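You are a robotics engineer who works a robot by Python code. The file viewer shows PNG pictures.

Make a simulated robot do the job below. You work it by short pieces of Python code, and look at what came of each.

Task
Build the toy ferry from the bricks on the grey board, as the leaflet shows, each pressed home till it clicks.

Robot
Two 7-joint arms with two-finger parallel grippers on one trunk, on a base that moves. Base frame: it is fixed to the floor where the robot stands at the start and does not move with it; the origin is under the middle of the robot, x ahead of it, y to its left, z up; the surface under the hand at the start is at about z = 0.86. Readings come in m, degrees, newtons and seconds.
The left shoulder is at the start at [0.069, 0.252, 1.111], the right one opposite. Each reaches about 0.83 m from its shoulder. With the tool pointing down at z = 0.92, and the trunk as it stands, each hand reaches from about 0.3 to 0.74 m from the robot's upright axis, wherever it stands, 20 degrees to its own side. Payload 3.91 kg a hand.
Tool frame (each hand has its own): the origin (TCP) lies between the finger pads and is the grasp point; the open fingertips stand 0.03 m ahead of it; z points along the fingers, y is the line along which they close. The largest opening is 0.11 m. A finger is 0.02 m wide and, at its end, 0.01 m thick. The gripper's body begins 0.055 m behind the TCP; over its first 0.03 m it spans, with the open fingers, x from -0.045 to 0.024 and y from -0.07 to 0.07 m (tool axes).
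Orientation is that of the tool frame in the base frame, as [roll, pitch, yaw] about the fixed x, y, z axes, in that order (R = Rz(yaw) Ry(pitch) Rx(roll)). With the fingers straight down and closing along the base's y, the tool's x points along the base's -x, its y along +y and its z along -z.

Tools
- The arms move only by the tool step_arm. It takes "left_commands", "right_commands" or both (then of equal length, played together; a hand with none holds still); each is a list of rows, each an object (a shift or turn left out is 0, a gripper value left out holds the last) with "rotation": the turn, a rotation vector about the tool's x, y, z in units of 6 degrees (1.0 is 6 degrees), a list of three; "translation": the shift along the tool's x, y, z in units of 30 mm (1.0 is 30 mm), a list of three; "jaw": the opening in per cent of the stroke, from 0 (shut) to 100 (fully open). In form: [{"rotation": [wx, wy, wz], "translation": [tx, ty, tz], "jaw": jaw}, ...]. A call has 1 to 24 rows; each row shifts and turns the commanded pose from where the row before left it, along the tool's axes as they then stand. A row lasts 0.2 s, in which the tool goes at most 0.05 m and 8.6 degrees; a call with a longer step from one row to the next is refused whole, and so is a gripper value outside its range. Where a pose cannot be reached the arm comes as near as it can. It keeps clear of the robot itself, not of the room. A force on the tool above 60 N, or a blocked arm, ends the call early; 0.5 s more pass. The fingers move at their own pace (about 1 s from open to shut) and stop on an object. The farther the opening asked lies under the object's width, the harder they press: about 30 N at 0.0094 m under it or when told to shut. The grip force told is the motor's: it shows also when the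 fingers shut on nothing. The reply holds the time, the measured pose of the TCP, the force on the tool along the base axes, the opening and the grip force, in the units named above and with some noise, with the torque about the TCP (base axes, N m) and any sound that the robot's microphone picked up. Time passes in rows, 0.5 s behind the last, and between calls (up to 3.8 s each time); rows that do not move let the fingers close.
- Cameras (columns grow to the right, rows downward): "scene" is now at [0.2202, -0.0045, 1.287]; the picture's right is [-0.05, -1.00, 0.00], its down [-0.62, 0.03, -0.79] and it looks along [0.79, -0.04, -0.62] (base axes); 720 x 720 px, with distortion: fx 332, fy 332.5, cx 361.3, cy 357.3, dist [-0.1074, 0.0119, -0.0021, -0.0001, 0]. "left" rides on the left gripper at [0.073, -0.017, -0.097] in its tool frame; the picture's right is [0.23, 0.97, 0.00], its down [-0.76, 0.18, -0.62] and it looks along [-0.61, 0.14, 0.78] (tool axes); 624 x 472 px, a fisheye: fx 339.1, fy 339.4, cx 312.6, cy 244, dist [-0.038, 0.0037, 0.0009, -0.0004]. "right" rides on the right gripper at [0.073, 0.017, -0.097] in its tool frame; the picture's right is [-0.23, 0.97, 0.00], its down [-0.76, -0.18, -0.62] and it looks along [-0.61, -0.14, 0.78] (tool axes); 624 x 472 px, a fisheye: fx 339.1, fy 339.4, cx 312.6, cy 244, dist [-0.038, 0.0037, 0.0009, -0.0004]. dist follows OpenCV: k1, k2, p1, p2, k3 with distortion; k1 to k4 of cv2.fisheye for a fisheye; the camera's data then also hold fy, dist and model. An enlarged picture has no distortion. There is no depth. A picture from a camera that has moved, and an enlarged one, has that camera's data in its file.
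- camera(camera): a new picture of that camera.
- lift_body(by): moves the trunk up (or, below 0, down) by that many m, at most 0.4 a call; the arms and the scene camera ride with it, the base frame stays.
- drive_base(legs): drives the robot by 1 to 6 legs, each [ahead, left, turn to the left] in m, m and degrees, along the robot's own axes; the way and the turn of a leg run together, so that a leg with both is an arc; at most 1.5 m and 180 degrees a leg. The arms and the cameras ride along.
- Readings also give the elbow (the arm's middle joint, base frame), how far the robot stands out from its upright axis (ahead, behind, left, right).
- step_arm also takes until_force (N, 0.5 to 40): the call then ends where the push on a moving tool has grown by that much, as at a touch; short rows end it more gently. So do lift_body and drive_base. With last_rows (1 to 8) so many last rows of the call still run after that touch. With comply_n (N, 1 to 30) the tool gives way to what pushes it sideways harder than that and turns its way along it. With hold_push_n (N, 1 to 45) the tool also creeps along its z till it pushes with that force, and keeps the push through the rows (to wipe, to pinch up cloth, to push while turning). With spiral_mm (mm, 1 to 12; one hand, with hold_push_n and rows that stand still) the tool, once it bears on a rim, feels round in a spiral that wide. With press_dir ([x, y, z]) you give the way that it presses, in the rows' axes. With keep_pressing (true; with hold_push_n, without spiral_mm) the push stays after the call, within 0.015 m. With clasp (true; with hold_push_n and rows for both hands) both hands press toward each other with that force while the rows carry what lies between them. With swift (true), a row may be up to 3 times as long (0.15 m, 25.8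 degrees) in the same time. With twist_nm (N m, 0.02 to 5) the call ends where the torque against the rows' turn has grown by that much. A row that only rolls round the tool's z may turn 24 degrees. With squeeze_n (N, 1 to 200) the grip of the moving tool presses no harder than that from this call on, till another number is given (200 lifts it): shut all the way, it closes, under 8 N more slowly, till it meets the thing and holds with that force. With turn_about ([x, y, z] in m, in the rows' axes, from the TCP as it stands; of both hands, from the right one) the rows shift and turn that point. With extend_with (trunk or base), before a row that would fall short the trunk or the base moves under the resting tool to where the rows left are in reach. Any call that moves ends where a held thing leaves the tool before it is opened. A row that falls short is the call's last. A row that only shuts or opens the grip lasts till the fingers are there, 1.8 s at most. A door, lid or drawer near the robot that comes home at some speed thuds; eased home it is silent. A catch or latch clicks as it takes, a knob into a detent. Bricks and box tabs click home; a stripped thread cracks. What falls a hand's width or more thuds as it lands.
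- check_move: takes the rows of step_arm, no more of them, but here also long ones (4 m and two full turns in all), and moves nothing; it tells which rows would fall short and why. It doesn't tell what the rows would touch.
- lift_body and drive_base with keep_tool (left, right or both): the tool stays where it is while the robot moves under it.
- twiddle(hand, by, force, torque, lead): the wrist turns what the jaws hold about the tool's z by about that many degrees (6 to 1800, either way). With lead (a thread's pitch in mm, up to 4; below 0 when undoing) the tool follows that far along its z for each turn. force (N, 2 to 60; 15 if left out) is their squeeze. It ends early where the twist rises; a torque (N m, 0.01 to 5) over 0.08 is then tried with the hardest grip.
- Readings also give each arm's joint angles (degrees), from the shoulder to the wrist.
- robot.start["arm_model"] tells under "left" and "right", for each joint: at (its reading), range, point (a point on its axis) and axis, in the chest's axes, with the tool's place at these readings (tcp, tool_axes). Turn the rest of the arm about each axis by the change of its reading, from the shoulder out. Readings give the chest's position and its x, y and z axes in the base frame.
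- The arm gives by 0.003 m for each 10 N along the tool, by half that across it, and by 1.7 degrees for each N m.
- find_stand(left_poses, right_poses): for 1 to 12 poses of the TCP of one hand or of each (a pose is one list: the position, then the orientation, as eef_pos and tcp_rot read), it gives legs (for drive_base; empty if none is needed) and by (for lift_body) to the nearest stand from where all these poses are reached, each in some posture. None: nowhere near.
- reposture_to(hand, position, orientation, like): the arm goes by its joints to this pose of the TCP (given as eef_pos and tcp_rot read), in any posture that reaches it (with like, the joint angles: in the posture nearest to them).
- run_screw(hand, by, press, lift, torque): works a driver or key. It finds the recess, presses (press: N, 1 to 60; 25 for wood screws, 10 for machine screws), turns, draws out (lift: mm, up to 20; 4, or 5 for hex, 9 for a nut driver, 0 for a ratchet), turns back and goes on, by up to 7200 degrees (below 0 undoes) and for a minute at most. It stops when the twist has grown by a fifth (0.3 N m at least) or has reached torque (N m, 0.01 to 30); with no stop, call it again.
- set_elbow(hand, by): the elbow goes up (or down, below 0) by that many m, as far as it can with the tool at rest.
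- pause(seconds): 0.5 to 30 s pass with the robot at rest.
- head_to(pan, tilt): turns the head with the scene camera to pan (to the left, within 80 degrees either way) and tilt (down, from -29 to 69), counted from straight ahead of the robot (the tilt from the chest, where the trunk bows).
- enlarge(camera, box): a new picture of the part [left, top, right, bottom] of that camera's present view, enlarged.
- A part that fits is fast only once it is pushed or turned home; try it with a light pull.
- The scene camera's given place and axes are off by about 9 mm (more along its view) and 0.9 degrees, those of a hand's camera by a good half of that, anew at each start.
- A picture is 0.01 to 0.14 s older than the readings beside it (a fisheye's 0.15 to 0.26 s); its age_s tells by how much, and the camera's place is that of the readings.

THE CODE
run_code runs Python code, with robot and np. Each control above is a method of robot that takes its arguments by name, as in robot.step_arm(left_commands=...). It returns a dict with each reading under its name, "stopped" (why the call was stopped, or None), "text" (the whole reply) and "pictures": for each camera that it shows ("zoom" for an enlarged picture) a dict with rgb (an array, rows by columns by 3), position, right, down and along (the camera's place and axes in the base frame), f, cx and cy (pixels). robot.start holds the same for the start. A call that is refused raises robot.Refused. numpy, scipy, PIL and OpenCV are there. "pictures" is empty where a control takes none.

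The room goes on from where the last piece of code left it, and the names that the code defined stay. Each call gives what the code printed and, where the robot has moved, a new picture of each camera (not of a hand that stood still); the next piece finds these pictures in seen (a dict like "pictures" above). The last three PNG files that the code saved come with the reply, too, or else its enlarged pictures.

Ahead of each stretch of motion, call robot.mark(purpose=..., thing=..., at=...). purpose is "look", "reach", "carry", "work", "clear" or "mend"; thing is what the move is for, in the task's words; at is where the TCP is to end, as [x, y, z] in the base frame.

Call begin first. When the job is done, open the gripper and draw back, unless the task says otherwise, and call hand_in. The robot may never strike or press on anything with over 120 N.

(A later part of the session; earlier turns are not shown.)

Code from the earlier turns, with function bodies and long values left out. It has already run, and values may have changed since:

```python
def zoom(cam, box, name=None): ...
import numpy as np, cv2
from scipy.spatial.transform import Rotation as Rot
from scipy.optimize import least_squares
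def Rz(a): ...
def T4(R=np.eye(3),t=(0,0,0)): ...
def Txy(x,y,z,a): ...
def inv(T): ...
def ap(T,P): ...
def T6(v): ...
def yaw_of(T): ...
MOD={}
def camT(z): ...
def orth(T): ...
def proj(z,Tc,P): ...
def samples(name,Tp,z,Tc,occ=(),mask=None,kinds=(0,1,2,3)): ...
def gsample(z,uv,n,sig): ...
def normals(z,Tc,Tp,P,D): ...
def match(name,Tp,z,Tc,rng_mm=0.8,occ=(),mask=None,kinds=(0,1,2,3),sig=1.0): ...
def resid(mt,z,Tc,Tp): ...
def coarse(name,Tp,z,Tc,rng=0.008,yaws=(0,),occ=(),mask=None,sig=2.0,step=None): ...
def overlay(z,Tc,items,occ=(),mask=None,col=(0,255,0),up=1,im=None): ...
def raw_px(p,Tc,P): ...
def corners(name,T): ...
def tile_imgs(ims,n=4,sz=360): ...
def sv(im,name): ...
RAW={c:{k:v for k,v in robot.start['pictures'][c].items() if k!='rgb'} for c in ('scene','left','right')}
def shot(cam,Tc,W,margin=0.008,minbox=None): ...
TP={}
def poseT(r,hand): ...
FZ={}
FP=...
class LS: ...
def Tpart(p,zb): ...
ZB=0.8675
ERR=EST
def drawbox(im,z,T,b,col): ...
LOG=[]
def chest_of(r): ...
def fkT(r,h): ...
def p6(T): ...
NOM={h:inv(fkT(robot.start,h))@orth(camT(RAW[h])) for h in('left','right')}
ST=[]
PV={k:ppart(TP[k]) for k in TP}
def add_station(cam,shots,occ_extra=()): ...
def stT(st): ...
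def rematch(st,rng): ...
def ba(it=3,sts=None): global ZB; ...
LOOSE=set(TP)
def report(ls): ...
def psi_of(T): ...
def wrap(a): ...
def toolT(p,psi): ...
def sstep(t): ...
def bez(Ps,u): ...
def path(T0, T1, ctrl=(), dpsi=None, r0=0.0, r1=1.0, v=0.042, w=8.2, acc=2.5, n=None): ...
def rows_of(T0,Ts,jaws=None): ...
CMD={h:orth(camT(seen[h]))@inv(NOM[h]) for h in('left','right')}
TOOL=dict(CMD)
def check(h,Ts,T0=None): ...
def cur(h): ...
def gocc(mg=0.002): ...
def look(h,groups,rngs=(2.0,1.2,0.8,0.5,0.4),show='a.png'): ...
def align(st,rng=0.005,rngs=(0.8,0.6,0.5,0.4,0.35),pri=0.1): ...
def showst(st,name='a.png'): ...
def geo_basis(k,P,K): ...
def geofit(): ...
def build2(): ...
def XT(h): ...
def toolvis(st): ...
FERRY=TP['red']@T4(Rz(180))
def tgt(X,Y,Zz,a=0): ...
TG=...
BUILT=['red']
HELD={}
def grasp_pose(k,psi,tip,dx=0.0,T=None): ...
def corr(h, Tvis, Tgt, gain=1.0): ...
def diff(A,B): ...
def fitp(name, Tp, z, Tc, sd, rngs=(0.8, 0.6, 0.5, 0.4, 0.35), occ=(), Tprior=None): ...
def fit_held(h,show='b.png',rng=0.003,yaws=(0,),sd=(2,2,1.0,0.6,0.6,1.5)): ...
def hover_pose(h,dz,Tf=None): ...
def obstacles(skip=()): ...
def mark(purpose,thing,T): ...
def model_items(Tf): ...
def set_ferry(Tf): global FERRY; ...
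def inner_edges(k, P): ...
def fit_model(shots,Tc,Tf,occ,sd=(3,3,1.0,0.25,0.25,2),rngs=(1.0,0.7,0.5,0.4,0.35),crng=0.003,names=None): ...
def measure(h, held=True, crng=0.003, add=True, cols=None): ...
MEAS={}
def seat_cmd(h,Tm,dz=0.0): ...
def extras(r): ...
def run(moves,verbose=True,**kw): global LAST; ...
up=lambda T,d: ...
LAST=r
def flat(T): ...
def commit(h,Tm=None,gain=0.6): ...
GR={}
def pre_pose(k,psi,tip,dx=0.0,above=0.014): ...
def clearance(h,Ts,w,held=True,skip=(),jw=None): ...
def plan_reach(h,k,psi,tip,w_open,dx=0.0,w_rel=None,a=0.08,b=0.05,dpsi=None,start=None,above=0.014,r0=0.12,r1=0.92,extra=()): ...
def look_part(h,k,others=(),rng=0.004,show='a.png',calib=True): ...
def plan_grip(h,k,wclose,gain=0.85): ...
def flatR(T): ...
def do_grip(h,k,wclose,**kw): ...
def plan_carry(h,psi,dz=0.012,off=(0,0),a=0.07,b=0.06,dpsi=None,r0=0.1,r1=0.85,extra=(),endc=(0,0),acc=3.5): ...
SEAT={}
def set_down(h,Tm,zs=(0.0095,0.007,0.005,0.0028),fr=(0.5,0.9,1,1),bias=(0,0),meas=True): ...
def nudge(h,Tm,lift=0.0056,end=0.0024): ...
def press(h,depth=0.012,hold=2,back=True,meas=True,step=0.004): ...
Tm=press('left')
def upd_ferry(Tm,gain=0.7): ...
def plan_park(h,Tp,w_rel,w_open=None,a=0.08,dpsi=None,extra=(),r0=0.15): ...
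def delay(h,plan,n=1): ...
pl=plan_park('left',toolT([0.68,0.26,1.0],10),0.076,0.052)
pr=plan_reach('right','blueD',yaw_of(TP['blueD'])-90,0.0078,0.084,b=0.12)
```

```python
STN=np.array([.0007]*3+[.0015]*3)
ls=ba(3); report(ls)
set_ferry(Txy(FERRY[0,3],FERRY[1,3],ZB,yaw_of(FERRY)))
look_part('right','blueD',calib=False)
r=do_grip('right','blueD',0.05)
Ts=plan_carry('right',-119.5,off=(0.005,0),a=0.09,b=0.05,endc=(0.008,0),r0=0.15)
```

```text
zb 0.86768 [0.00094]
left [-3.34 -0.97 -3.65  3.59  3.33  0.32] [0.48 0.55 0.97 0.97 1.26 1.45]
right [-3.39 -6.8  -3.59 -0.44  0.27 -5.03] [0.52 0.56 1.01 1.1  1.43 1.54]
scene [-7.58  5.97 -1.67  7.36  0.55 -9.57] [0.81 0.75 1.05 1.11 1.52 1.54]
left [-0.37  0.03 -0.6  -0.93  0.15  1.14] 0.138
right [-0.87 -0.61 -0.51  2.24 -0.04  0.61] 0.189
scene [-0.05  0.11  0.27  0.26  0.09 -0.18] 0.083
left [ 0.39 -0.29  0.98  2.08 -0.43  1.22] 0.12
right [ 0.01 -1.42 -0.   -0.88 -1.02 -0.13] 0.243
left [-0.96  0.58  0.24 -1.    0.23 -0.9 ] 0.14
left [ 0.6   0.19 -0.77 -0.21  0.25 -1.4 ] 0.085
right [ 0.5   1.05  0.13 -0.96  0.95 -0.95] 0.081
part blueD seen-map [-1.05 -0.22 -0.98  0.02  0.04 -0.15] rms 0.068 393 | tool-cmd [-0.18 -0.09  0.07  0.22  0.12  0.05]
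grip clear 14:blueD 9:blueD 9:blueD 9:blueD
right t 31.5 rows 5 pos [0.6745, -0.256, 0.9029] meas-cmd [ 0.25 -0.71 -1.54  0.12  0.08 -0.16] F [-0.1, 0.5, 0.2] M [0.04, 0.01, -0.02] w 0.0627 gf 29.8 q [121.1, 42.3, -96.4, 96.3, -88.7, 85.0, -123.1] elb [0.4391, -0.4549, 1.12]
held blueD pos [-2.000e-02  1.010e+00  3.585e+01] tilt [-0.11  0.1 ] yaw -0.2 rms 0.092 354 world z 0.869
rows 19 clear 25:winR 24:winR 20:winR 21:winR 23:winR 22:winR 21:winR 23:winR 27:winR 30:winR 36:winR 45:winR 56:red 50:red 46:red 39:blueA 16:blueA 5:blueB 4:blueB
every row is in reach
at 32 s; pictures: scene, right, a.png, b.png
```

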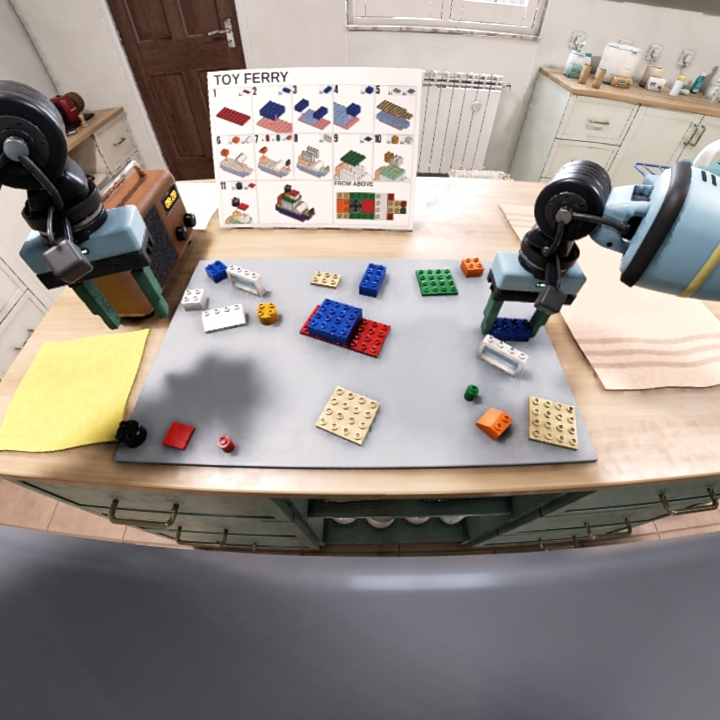

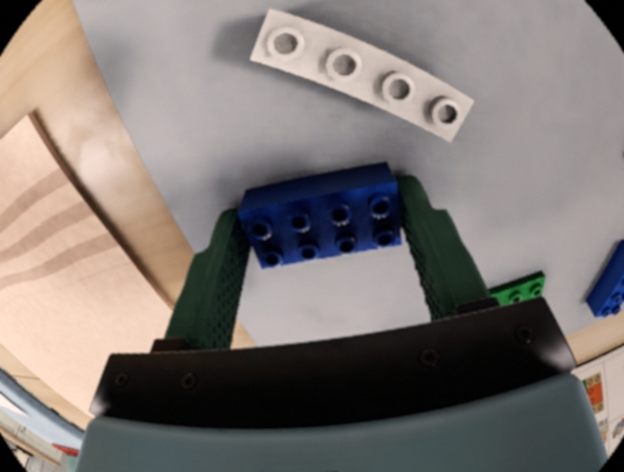

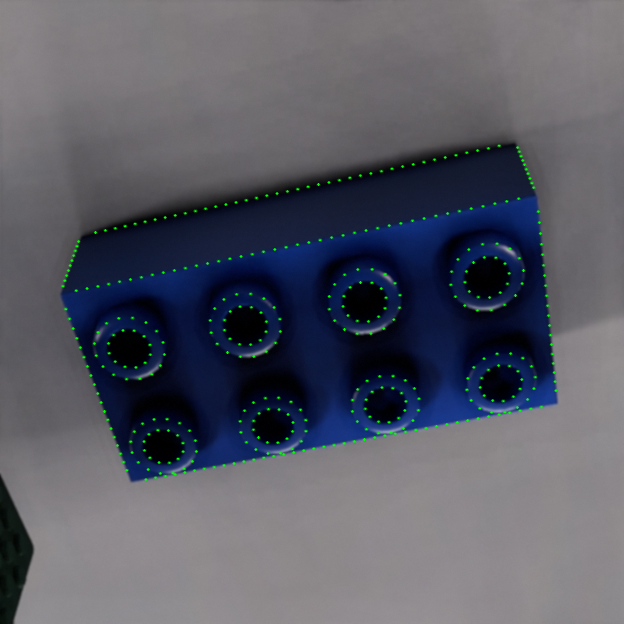

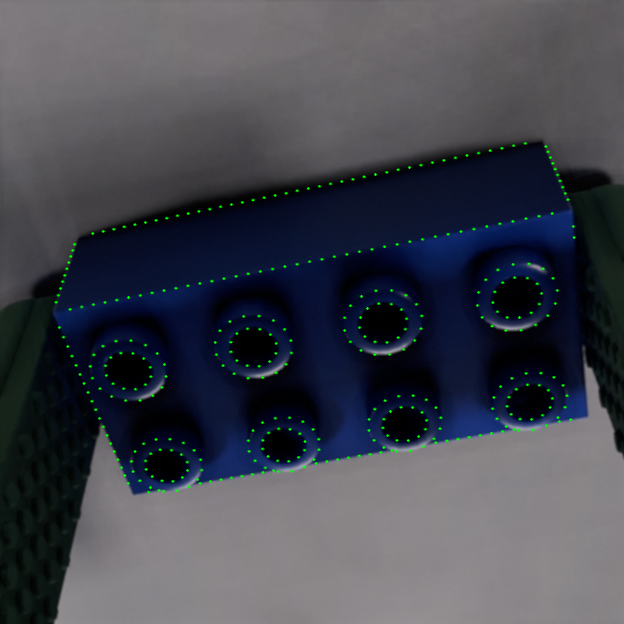

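```python
Ts=plan_carry('right',-119.5,off=(0.005,0),a=0.09,b=0.05,endc=(0.008,0),r0=0.15,dz=0.011)
mark('carry','blue 2x4 brick (step 3)',hover_pose('right',0))
r=run({'right':(Ts,None)})
Tm=measure('right',crng=0.004)
```

```text
rows 19 clear 25:winR 24:winR 20:winR 21:winR 23:winR 21:winR 21:winR 23:winR 26:winR 30:winR 36:winR 45:winR 56:red 50:red 45:red 38:blueA 16:blueA 5:blueB 4:blueB
every row is in reach
right t 35.6 rows 19 pos [0.6936, -0.036, 0.9211] meas-cmd [ 1.01 -1.06  0.17  0.1   0.17  0.25] F [0.6, 0.2, -0.7] M [-0.02, 0.02, -0.01] w 0.0627 gf 29.6 q [125.0, 10.2, -98.9, 82.0, -82.8, 83.2, 2.4] elb [0.5325, -0.2957, 1.1422]
held blueD pos [-0.23 -0.39 36.07] tilt [0.41 0.06] yaw -0.04 rms 0.075 360 world z 0.8847
model fit d [-1.58  0.67 -1.26  0.16 -0.56  0.03] sd [0.04 0.07 0.16 0.14 0.11 0.05] rms 0.298 N 695
held vs seat: mm [-0.55 -6.22 11.49] tilt [ 0.31 -0.28] yaw -0.15 | tool-cmd [ 1.69 -0.27 -0.18  0.16  0.01  0.03]
at 36 s; pictures: scene, right, a.png
```

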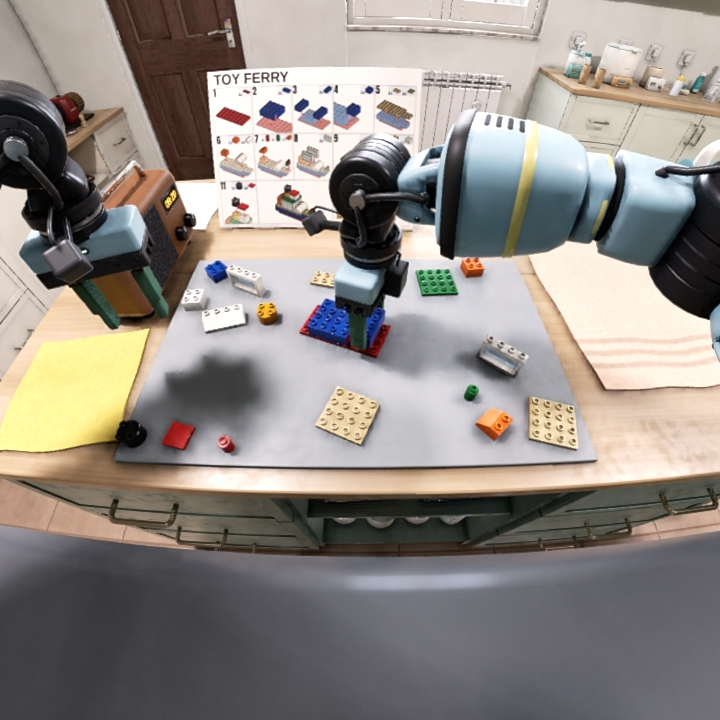

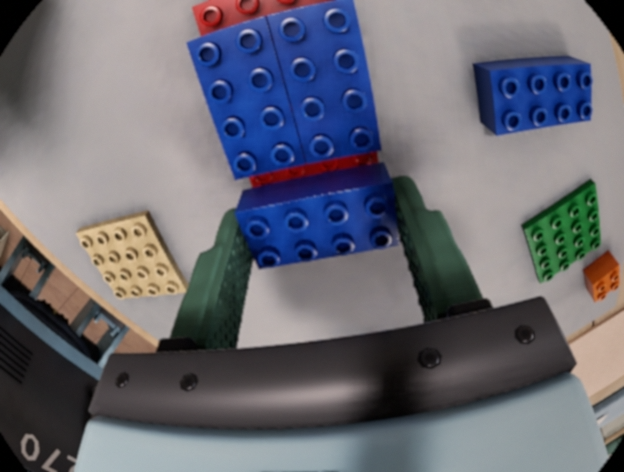

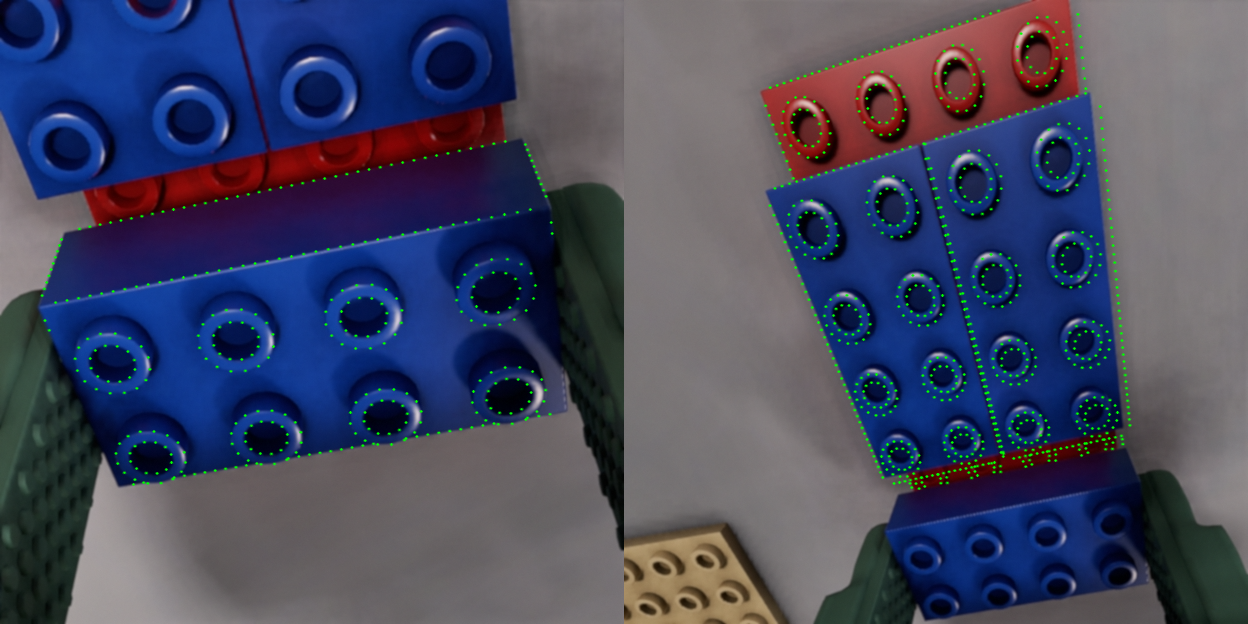

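```python
def coarse_model(shots,Tc,Tf,oc,names,crng,zs=(0,),yaws=(0,),step=0.0005):
    g=np.arange(-crng,crng+1e-9,step); gx,gy=[a.ravel() for a in np.meshgrid(g,g)]; best=(-1,None); rs=np.random.RandomState(0)
    smp=[]
    for z in shots:
        Ps=[];Ds=[]
        for k in names:
            P,D,K=samples(k,Tf@TG[k],z,Tc,oc)
            if len(P): Ps.append(ap(TG[k],P)); Ds.append(D@TG[k][:3,:3].T)
        P=np.vstack(Ps);D=np.vstack(Ds); ii=rs.permutation(len(P))[:500]; smp.append((z,P[ii],D[ii]))
    for a in yaws:
      for dz in zs:
        T=Tf@Txy(0,0,dz,a); sh=gx[:,None]*Tf[:3,0]+gy[:,None]*Tf[:3,1]; S=0
        for z,P,D in smp:
            uv,n=normals(z,Tc,T,P,D); U=proj(z,Tc,ap(T,P)[None]+sh[:,None]); S=S+np.sqrt(gsample(z,U,np.broadcast_to(n,U.shape),1.5)).sum(1)
        j=S.argmax()
        if S[j]>best[0]: best=(S[j],np.array([gx[j]*1e3,gy[j]*1e3,dz*1e3,0,0,a]))
    return best[1]
def fit_model(shots,Tc,Tf,occ,sd=(3,3,2.0,0.3,0.3,2),rngs=(0.9,0.7,0.5,0.4,0.35),crng=0.003,names=None):
    sc=np.array([1e-3]*3+[np.pi/180]*3); names=names or BUILT; x=np.zeros(6)
    def allocc(T): return model_items(T)+[(k,TP[k]) for k in TP if k not in BUILT and k not in [v[0] for v in HELD.values()]]+list(occ)
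    if crng: x=coarse_model(shots,Tc,Tf,allocc(Tf),names,crng,zs=(-.003,-.0015,0,.0015,.003),yaws=(-0.8,0,0.8))
    x0=x.copy()
    for rg in rngs:
        T=Tf@T6(x*sc); oc=allocc(T); ms=[(z,k,match(k,T@TG[k],z,Tc,rg,oc)) for z in shots for k in names]; ms=[m for m in ms if m[2] is not None and len(m[2]['P'])>8]
        N=sum(len(m[2]['P']) for m in ms); sg=0.12*np.sqrt(max(1,N/60)); W=np.concatenate([m[2]['w'] for m in ms])
        R_=lambda x:np.concatenate([resid(mt,z,Tc,Tf@T6(x*sc)@TG[k]) for z,k,mt in ms])
        for _ in range(2):
            w=W/np.sqrt(1+(R_(x)/0.18)**2); s=least_squares(lambda x:np.r_[R_(x)*w/sg,x/np.array(sd)],x,method='lm'); x=s.x
    rms=float(np.median(np.abs(R_(x))))
    print('model coarse',x0[[0,1,2,5]].round(1),'fit d',x.round(2),'rms',round(rms,3),'N',N,'' if rms<0.14 else '  <<< POOR FIT')
    T=Tf@T6(x*sc); return T,allocc(T),ms
Tm=measure('right',crng=0.004)
```

```text
held blueD pos [-0.32 -0.4  36.14] tilt [0.5  0.07] yaw -0.04 rms 0.071 360 world z 0.8846
model coarse [-2.  0. -3.  0.] fit d [-2.04 -0.44 -5.24  0.01  0.08 -0.03] rms 0.122 N 909 
held vs seat: mm [ 0.53 -6.56 15.82] tilt [0.17 0.44] yaw -0.1 | tool-cmd [ 1.69 -0.27 -0.18  0.16  0.01  0.03]
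at 36 s; pictures: a.png
```

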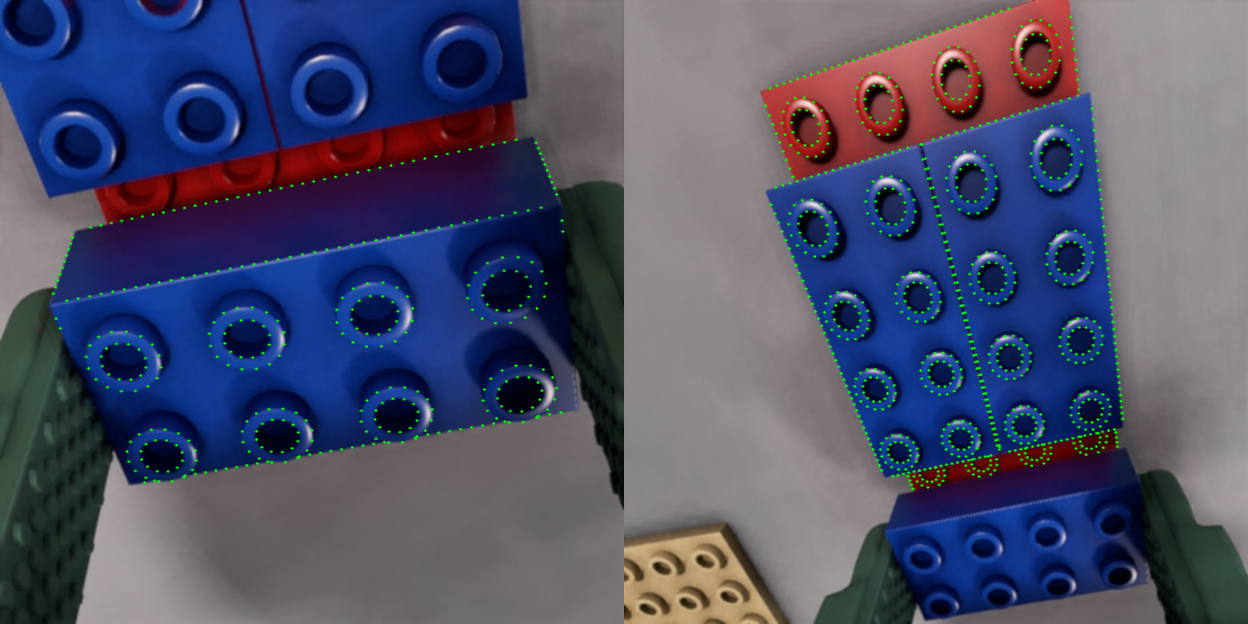

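```python
h='right'; Tc=cur(h); occ=list((k,T) for k,T in TP.items() if k!='blueD')+gocc(0.0015)+[('blueD',TOOL[h]@HELD[h][1])]
ims=[]; TEST=[]
for k in ['blueC','tanA','green']:
    z=shot(h,Tc,corners(k,TP[k]),margin=0.006); best=None
    for dz in (-.006,-.003,0,.003):
        T1,sc=coarse(k,up(TP[k],dz),z,Tc,rng=0.008,occ=occ,step=0.0005)
        if best is None or sc>best[1]: best=(T1,sc)
    T1,mt=fitp(k,best[0],z,Tc,(5,5,5,1,1,2),occ=occ,rngs=(0.9,.7,.6,.5,.4,.4,.35)); TEST.append((k,z,T1))
    print(k,diff(T1,TP[k]),round(mt['rms'],3),{q:z[q] for q in('f','cx','cy')}); ims.append(overlay(z,Tc,[(k,T1)],occ))
# the hull again, in small tiles
for bx in ([185,0,290,105],[280,0,385,105],[200,85,305,190],[290,85,395,190]):
    z=zoom(h,bx); z['cam']=h
    T,oc,ms=fit_model([z],Tc,Tm,gocc(0.0015)+[('blueD',TOOL[h]@HELD[h][1])],crng=0,sd=(5,5,5,1,1,2),rngs=(.7,.6,.5,.4,.4,.35)); print(bx,{q:z[q] for q in('f','cx','cy')})
    if bx[1]==85 and bx[0]==200: ims.append(overlay(z,Tc,model_items(T),oc))
sv(tile_imgs(ims,2,624),'a.png')
```

```text
blueC [ 1.42  1.02 -5.7   0.13 -0.51 -0.02] 0.094 {'f': 323.2, 'cx': -69.2, 'cy': 692.9}
tanA [ 1.14  1.7  -5.29  0.03 -0.06 -0.08] 0.079 {'f': 996.2, 'cx': 975.9, 'cy': 237.9}
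green [ 0.76  1.31 -5.01 -0.02 -0.06 -0.09] 0.091 {'f': 779.8, 'cx': -491.4, 'cy': 332.4}
model coarse [0. 0. 0. 0.] fit d [-0.03 -0.13 -0.23 -0.03  0.29 -0.11] rms 0.079 N 331 
[185, 0, 290, 105] {'f': 1168.8, 'cx': 651.0, 'cy': 1135.6}
model coarse [0. 0. 0. 0.] fit d [ 0.18 -0.02  0.22 -0.05 -0.1   0.02] rms 0.058 N 241 
[280, 0, 385, 105] {'f': 1288.4, 'cx': 213.4, 'cy': 1188.0}
model coarse [0. 0. 0. 0.] fit d [ 0.08  0.11  0.31  0.2  -0.09  0.02] rms 0.046 N 294 
[200, 85, 305, 190] {'f': 1662.7, 'cx': 646.8, 'cy': 891.2}
model coarse [0. 0. 0. 0.] fit d [ 0.17  0.01  0.1   0.06 -0.11 -0.  ] rms 0.047 N 256 
[290, 85, 395, 190] {'f': 1718.0, 'cx': 141.1, 'cy': 900.1}
at 36 s; pictures: a.png
```

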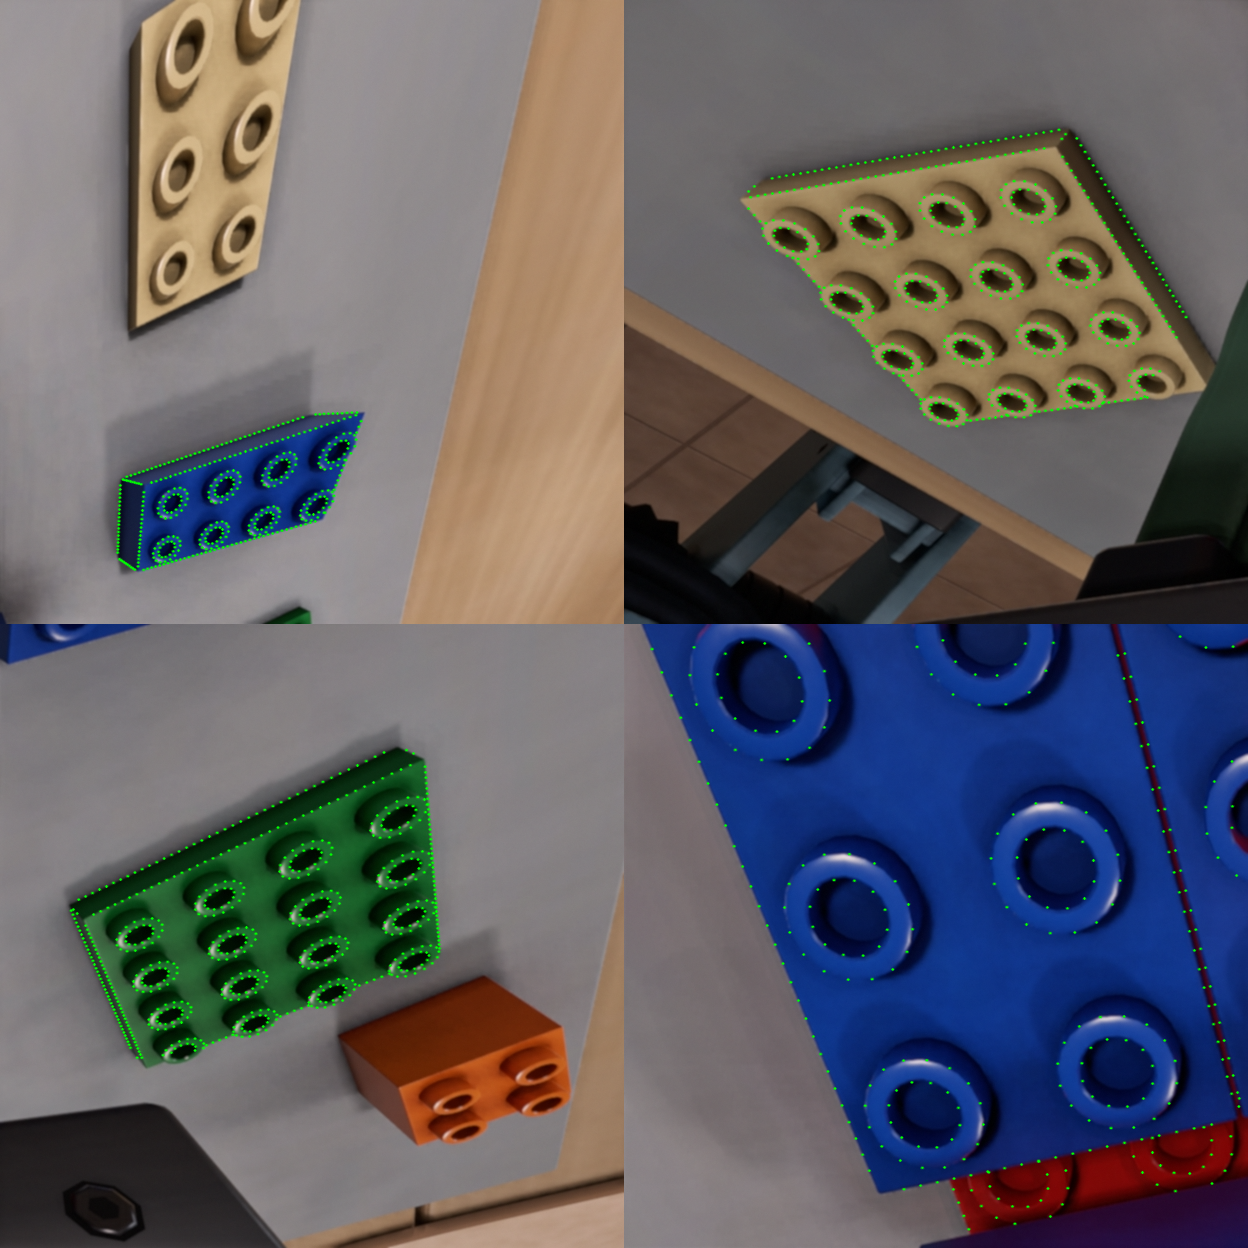

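```python
r=robot.pause(seconds=0.5); LAST=r; print(r['right_eef_pos'])
Tm=measure('right',crng=0.004)
```

```text
[0.6935, -0.0361, 0.9214]
held blueD pos [-0.32 -0.39 36.11] tilt [0.52 0.07] yaw -0.05 rms 0.077 360 world z 0.885
model coarse [-0.5 -1.   0.   0. ] fit d [-0.41 -0.89  0.2  -0.05 -0.01 -0.07] rms 0.117 N 864 
held vs seat: mm [ 1.05 -5.04 10.71] tilt [0.11 0.34] yaw 0.01 | tool-cmd [ 1.68 -0.37  0.18  0.19 -0.01  0.08]
at 36 s; pictures: scene, a.png
```

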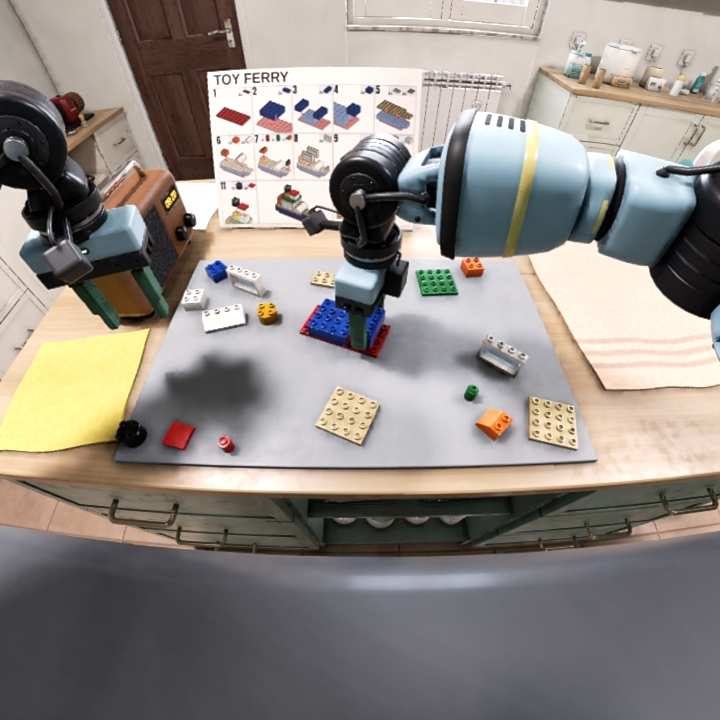

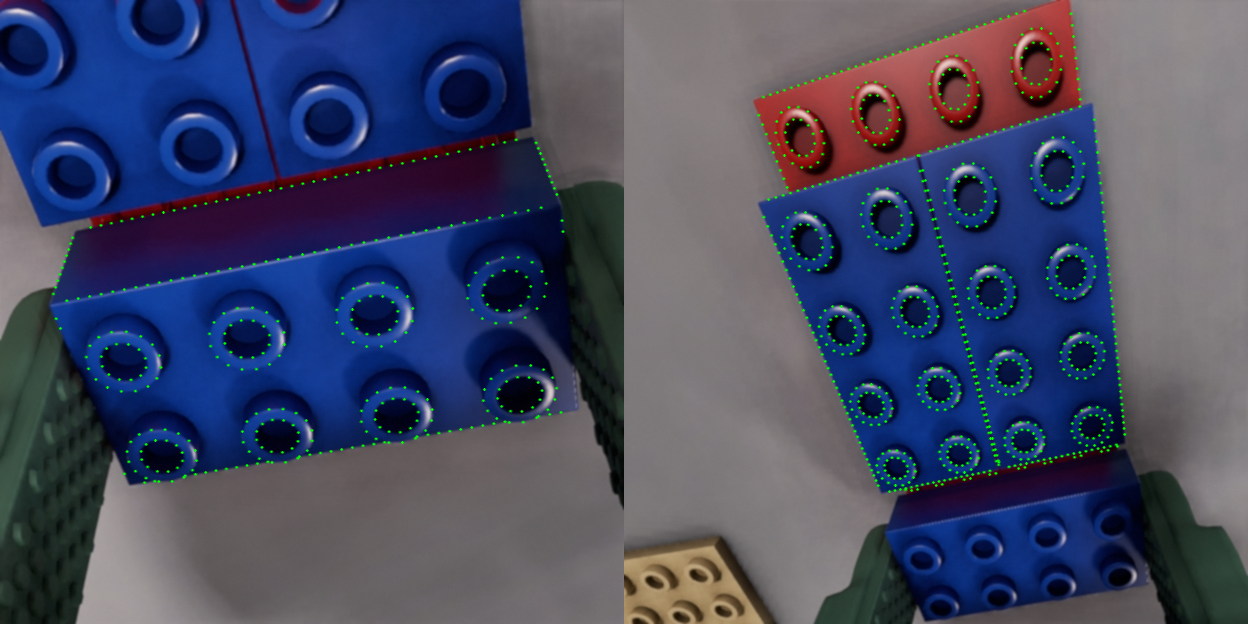

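```python
for s_ in ST[3:]: s_['stn']=np.array([.002]*3+[.003]*3)
def ba(it=3):
    global ZB
    ls=LS(); ls.var('zb',[ZB])
    for c in ERR: ls.var(c,ERR[c])
    for k in PV: ls.var('p'+k,PV[k])
    for i,st in enumerate(ST):
        ls.var(i,st['d']); ls.add([i],lambda d,s=st.get('stn',STN):d/s)
        for k,Trel,z,mt in st['obs']:
            sg=0.2*np.sqrt(len(mt['P'])/25)
            ls.add([st['cam'],i,'p'+k,'zb'],lambda e,d,p,zb,mt=mt,z=z,C0=st['C0'],sg=sg,Trel=Trel: resid(mt,z,C0@T6(e)@T6(d),Tpart(p,zb[0])@Trel)*mt['w']/sg,0.25/sg)
    ls.add(['scene'],lambda e:e/np.array([.005,.005,.008,.009,.009,.009]))
    for h in FP:
        Tt=orth(camT(RAW[h]))@inv(NOM[h])
        ls.add([h],lambda e:e/np.array([.003,.003,.005,.005,.005,.005]))
        ls.add([h],lambda e,h=h,Tt=Tt:np.concatenate([(proj(FZ[zk],orth(camT(FZ[zk]))@T6(e),ap(Tt,[sx*.0092,sy*.055,.03]))-uv)/8 for zk,uv,(sx,sy) in FP[h]]))
    ls.solve(it); ZB=ls.v['zb'][0]
    for c in ERR: ERR[c]=ls.v[c]
    for k in PV:
        PV[k]=ls.v['p'+k]
        if k in LOOSE: TP[k]=Tpart(PV[k],ZB)
    for i,st in enumerate(ST): st['d']=ls.v[i]
    set_ferry(Txy(FERRY[0,3],FERRY[1,3],ZB,yaw_of(FERRY)))
    return ls
def calib(h,groups):
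    Tc=cur(h); shots=[(shot(h,Tc,np.vstack([corners(q,TP[q]) for q in g]),margin=0.004),g) for g in groups]
    st=add_station(h,shots,gocc()+[(HELD[q][0],TOOL[q]@HELD[q][1]) for q in HELD]); align(st,rng=0.003); return st
st=calib('right',[['blueC'],['tanA'],['green']])
def measure(h,held=True,crng=0.003,upd=True):
    ims=[]
    if held: ims.append(fit_held(h,show=None,rng=0.0016,sd=(1,1,0.7,0.5,0.5,1)))
    Tc=cur(h); occ=gocc(0.0015)+[(HELD[q][0],TOOL[q]@HELD[q][1]) for q in HELD]
    W=np.vstack([corners(k,FERRY@TG[k]) for k in BUILT]); z=shot(h,Tc,W,margin=0.0)
    T,oc,ms=fit_model([z],Tc,FERRY,occ,crng=crng,rngs=(0.9,0.6,0.45))
    # fine: tiles at about the held part's zoom
    U=np.vstack([raw_px(RAW[h],Tc,ap(T@TG[k],mt['P'])) for _,k,mt in ms]); c=raw_px(RAW[h],Tc,ap(TOOL[h],[0,0,0.03])); U=U[(U>0).all(1)&(U[:,0]<624)&(U[:,1]<472)]
    wgt=1/(1+(np.linalg.norm(U-c,axis=1)/130)**2); tiles=[]
    for _ in range(3):
        best=(0,None)
        for u in range(0,500,15):
            for v in range(0,340,15):
                s=wgt[(U[:,0]>u+5)&(U[:,0]<u+125)&(U[:,1]>v+5)&(U[:,1]<v+125)].sum()
                if s>best[0]: best=(s,(u,v))
        if best[0]<15: break
        u,v=best[1]; wgt[(U[:,0]>u)&(U[:,0]<u+130)&(U[:,1]>v)&(U[:,1]<v+130)]=0; zt=zoom(h,[u,v,u+130,v+130]); zt['cam']=h; tiles.append(zt)
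    T,oc,ms=fit_model(tiles,Tc,T,occ,crng=0,rngs=(0.5,0.4,0.35),sd=(3,3,2,0.25,0.25,2))
    ims.append(overlay(z,Tc,model_items(T),oc)); sv(np.hstack(ims),'a.png')
    MEAS[h]=(T,z,ms,tiles)
    if held:
        k,H=HELD[h]; E=inv(T@TG[k])@TOOL[h]@H; Rf=TG[k][:3,:3]
        print('>> held vs seat (ferry axes): mm',(Rf@E[:3,3]*1000).round(2),'tilt',np.degrees(Rf@E[:3,2])[:2].round(2),'yaw',round((yaw_of(E)+45)%90-45,2),'| tool-cmd',diff(TOOL[h],CMD[h]))
    if upd: upd_ferry(T,0.6)
    return T
Tm=measure('right')
def set_down(h,Tm,zs=(0.009,0.007,0.0058,0.003,0.0008),fr=(0.55,0.95,1,1,1),bias=(0,0),meas=True,still=2):
    S=seat_cmd(h,Tm); S[:3,3]+=FERRY[:3,:2]@np.array(bias); T0=CMD[h]; Ts=[]
    rv=Rot.from_matrix(T0[:3,:3].T@S[:3,:3]).as_rotvec()
    for z_,f in zip(zs,fr):
        p=T0[:3,3]+f*(S[:3,3]-T0[:3,3]); p[2]=S[2,3]+z_; Ts.append(T4(T0[:3,:3]@Rot.from_rotvec(rv*min(1,f*1.3)).as_matrix(),p))
    SEAT[h]=S; r=run({h:(Ts+[Ts[-1]]*still,None)})
    return measure(h) if meas else None
Tm=set_down('right',Tm)
```

```text
coarse [ 0.6 -0.3  0.3 -0.2  0.8 -2. ] [('blueC', 0.1), ('tanA', 0.0), ('green', 0.1)]
free station offset [ 0.18  0.24  0.38  2.55  1.59 -1.88] [('blueC', 0.13), ('tanA', 0.08), ('green', 0.09)]
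held blueD pos [-0.32 -0.39 36.11] tilt [0.52 0.06] yaw -0.06 rms 0.074 360 world z 0.885
model coarse [-0.5 -1.   0.   0. ] fit d [-0.42 -0.89  0.18 -0.04 -0.   -0.07] rms 0.116 N 864 
model coarse [0. 0. 0. 0.] fit d [ 0.03  0.02  0.25  0.03  0.05 -0.04] rms 0.074 N 991 
>> held vs seat (ferry axes): mm [ 5.    1.06 10.52] tilt [-0.4   0.15] yaw 0.05 | tool-cmd [ 1.68 -0.37  0.18  0.19 -0.01  0.08]
right t 37.6 rows 7 pos [0.6944, -0.0298, 0.9138] meas-cmd [ 0.47  0.43  2.58 -0.13 -0.22  0.3 ] F [-1.1, -1.3, 6.5] M [-0.01, 0.0, 0.01] w 0.0627 gf 29.7 q [124.4, 9.4, -99.3, 81.7, -83.7, 82.3, 2.8] elb [0.5286, -0.289, 1.1423]
held blueD pos [-0.2  -0.36 35.97] tilt [0.47 0.05] yaw -0.05 rms 0.067 325 world z 0.8782
model coarse [-0.5 -0.5  0.   0. ] fit d [-0.66 -0.35  0.65  0.1  -0.06  0.13] rms 0.116 N 928 
model coarse [0. 0. 0. 0.] fit d [ 0.05  0.03  0.21  0.05  0.03 -0.06] rms 0.07 N 1154 
>> held vs seat (ferry axes): mm [0.11 0.03 3.25] tilt [-0.08 -0.37] yaw -0.01 | tool-cmd [ 1.63  0.08  2.97 -0.26 -0.35  0.19]
at 38 s; pictures: scene, right, a.png
```

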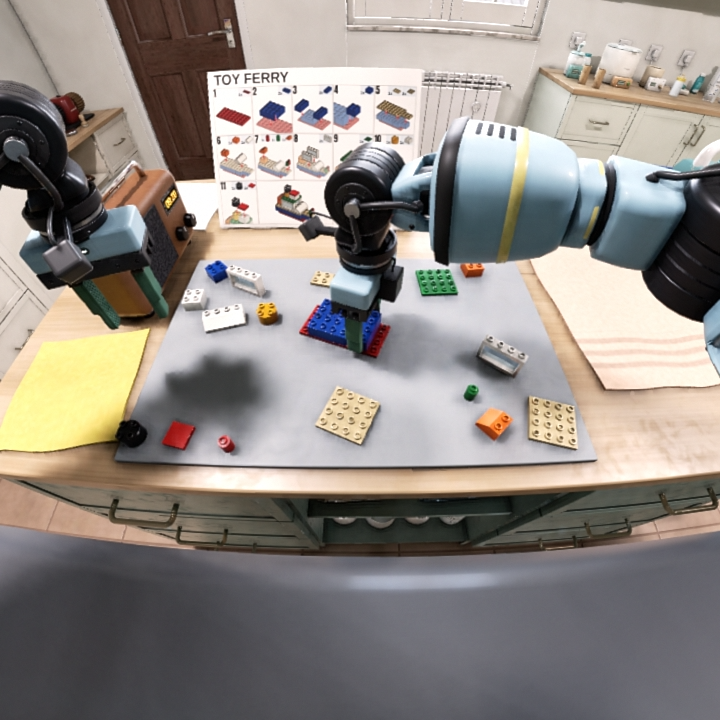

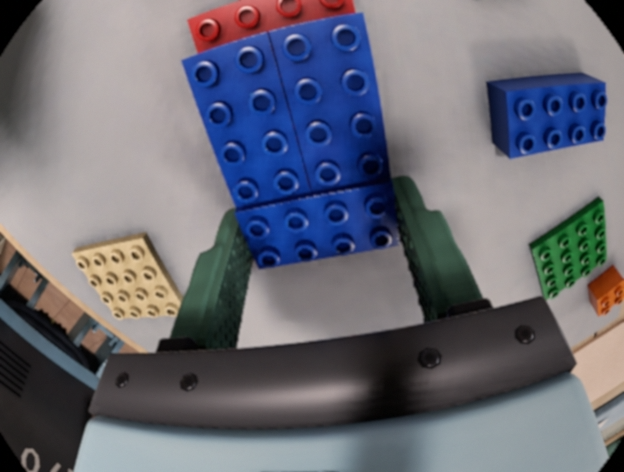

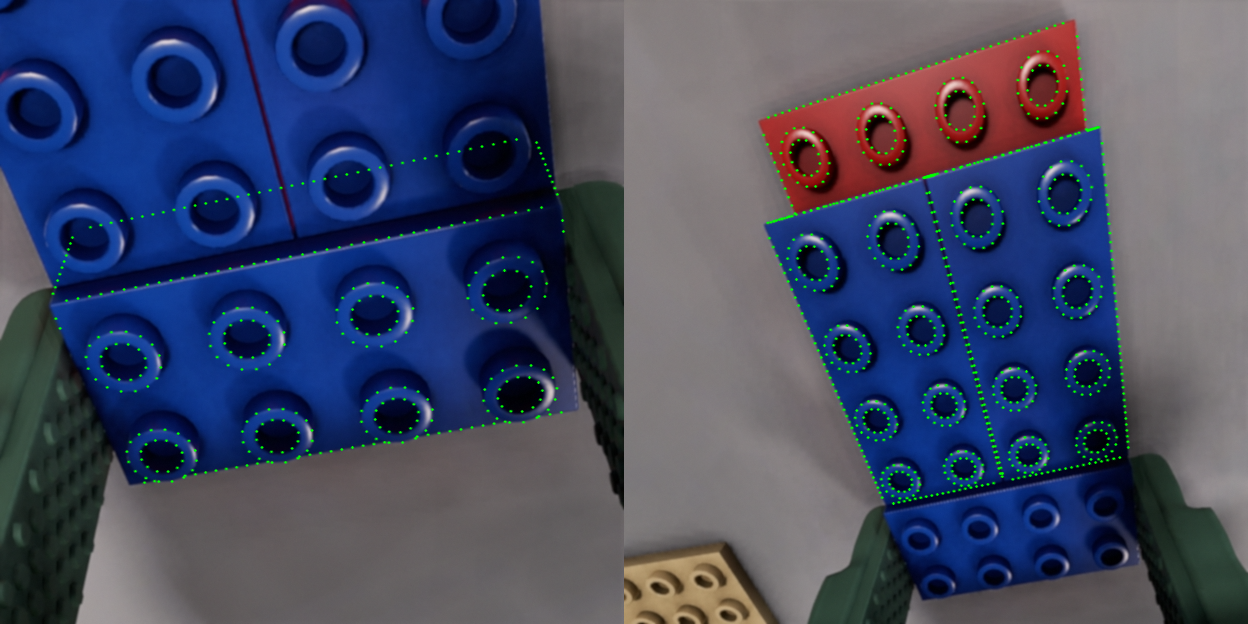

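```python
def fit_held(h,show='b.png',rng=0.003,yaws=(0,),sd=(2,2,1.0,0.6,0.6,1.5)):
    k,H=HELD[h]; Tc=cur(h); Tt=TOOL[h]; T=Tt@H
    z=shot(h,Tc,corners(k,T),margin=0.003); occ=gocc(0.0012)+[(q,up(TP[q],-0.001)) for q in BUILT]
    T1,_=coarse(k,T,z,Tc,rng=rng,yaws=yaws,occ=occ,step=0.0004)
    if MOD[k]['nx']==1: sd=(*sd[:5],0.01)
    T1,mt=fitp(k,T1,z,Tc,sd,occ=occ)
    H1=inv(Tt)@T1; HELD[h]=(k,H1)
    ex=np.degrees(np.arctan2(H1[1,0],H1[0,0])); 
    print('held',k,'pos',(H1[:3,3]*1000).round(2),'tilt',np.degrees(H1[:2,2]).round(2),'yaw',round((ex+45)%90-45,2),'rms',round(mt['rms'],3),len(mt['P']),'over board',round((T1[2,3]-ZB)*1000,1))
    im=overlay(z,Tc,[(k,T1)],occ)
    if show: sv(im,show)
    return im
def press(h,depth=0.012,hold=2,back=True,meas=True,step=0.004,end=-0.0003):
    S=SEAT[h]; z0=CMD[h][2,3]-S[2,3]; n=max(1,int(np.ceil((z0+depth)/step))); zs=list(np.linspace(z0,-depth,n+1)[1:])+[-depth]*hold
    if back: zs+=[-depth*0.6,-depth*0.25,end,end]
    r=run({h:([up(S,d) for d in zs],None)})
    return measure(h) if meas else None
mark('work','blue 2x4 brick (step 3)',SEAT['right'])
Tm=press('right',0.010)
```

```text
right t 39.5 rows 9 pos [0.6942, -0.0289, 0.9109] meas-cmd [ 0.27  1.33  0.78 -0.18 -0.3   0.29] F [-0.9, 0.0, 1.9] M [0.02, -0.04, -0.03] w 0.0627 gf 29.8 q [124.1, 9.5, -99.4, 81.9, -84.2, 82.0, 3.0] elb [0.531, -0.2905, 1.1386]
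held blueD pos [-0.15 -0.33 35.86] tilt [0.46 0.07] yaw -0.09 rms 0.06 304 over board 6.4
model coarse [-0.5  1.   0.   0. ] fit d [-0.56  1.05 -0.47  0.03  0.08  0.08] rms 0.112 N 921 
model coarse [0. 0. 0. 0.] fit d [ 0.08  0.04  0.37  0.04 -0.03 -0.04] rms 0.07 N 1022 
>> held vs seat (ferry axes): mm [0.06 0.03 0.12] tilt [-0.03 -0.41] yaw 0.0 | tool-cmd [ 2.78 -0.4  -0.18 -0.13 -0.39  0.18]
at 40 s; pictures: scene, right, a.png
```

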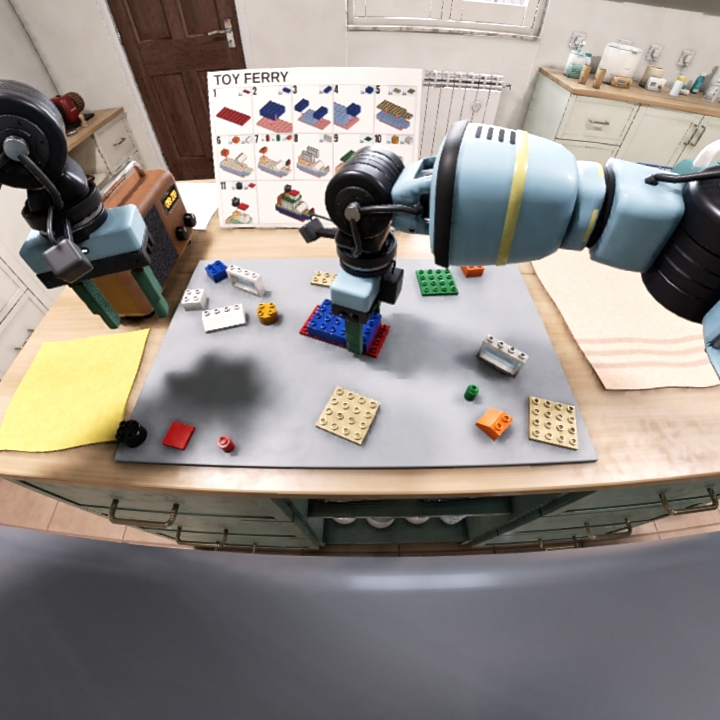

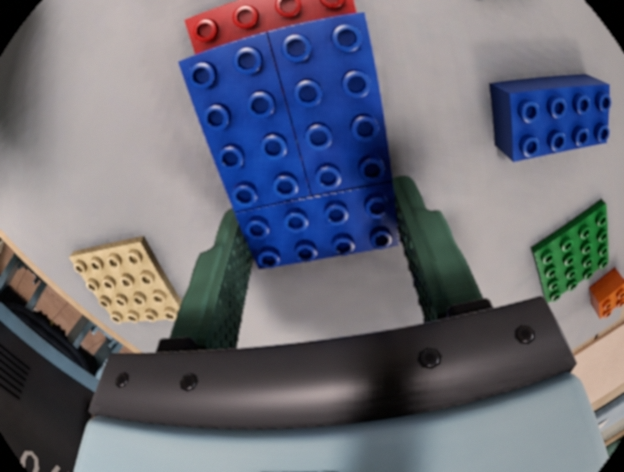

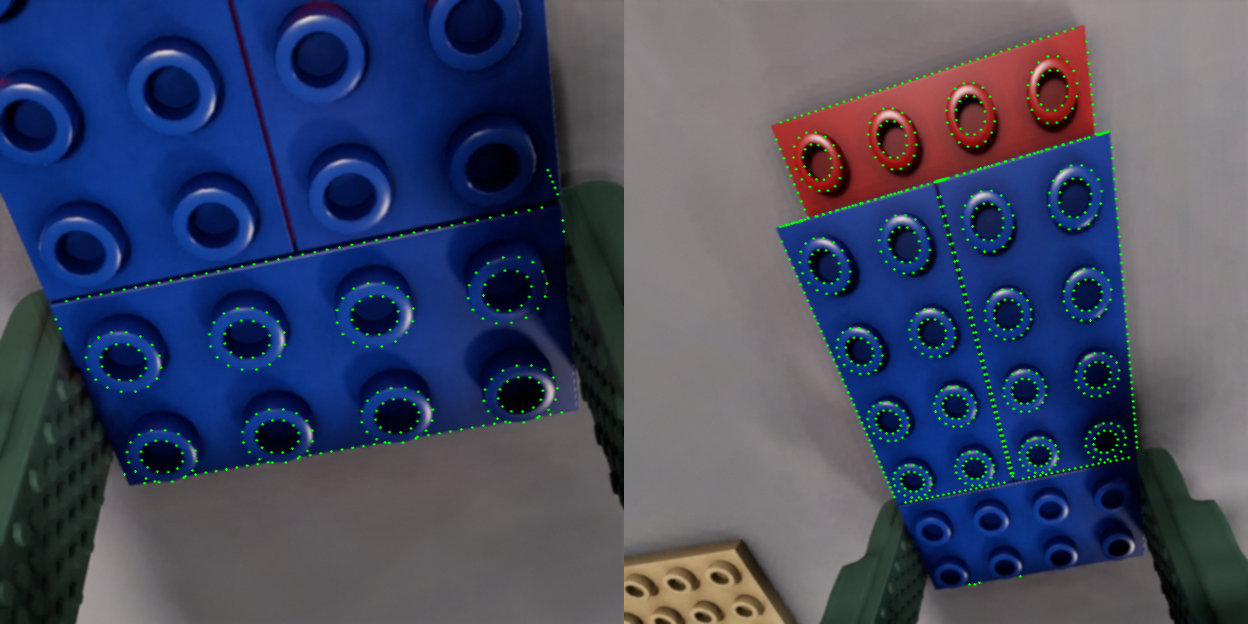

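```python
print([ (x['clock'],extras(x)) for x in LOG if 'clock' in x and extras(x)]); print([k for k in LOG[-1].keys()])
S=SEAT['right']
r=run({'right':([up(S,d) for d in(-0.005,-0.010,-0.0135,-0.0135,-0.0135)],None)}); print(r.get('right_mean force'))
Tm=measure('right')
```

```text
[(11.4, ["stopped in row 5 (left hand): the force on the tool changed by as much as was asked; the commanded pose now lies on the row's line, as far along as the tool got"]), (13.7, ['heard: click']), (27.1, ['heard: click'])]
['stopped', 'text', 'clock', 'left_eef_pos', 'left_tcp_rot', 'left_ft_force', 'left_moment', 'left_grip_width', 'left_grasp_force', 'left_joint angles', 'left_elbow', 'right_eef_pos', 'right_tcp_rot', 'right_ft_force', 'right_moment', 'right_grip_width', 'right_grasp_force', 'right_joint angles', 'right_elbow', "right joints allow a turn about the tool's z of", 'trunk travel left (down, up)', 'robot x, y, heading', 'stands out', 'chest position', 'chest axes', 'head pan, tilt', 'pictures']
** stopped: None ['heard: click']
right t 40.6 rows 5 pos [0.6943, -0.0289, 0.9108] meas-cmd [ 0.37  1.33 13.88 -0.13 -0.22  0.3 ] F [-1.3, -3.4, 26.5] M [-0.03, 0.28, 0.04] w 0.0627 gf 30.1 q [123.8, 9.3, -99.3, 81.3, -84.1, 82.2, 2.6] elb [0.5349, -0.2887, 1.1361]
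[-0.96, -2.41, 26.32]
held blueD pos [-0.17 -0.34 35.88] tilt [0.46 0.07] yaw -0.08 rms 0.059 301 over board 6.9
model coarse [ 0.  -1.5  0.   0. ] fit d [-0.15 -1.55  0.05 -0.04 -0.01  0.1 ] rms 0.112 N 928 
model coarse [0. 0. 0. 0.] fit d [ 0.07  0.05  0.38  0.04 -0.03 -0.04] rms 0.076 N 1019 
>> held vs seat (ferry axes): mm [0.08 0.02 0.06] tilt [-0.01 -0.29] yaw 0.0 | tool-cmd [ 1.2   0.43 13.55 -0.09 -0.19  0.22]
at 41 s; pictures: scene, a.png
```

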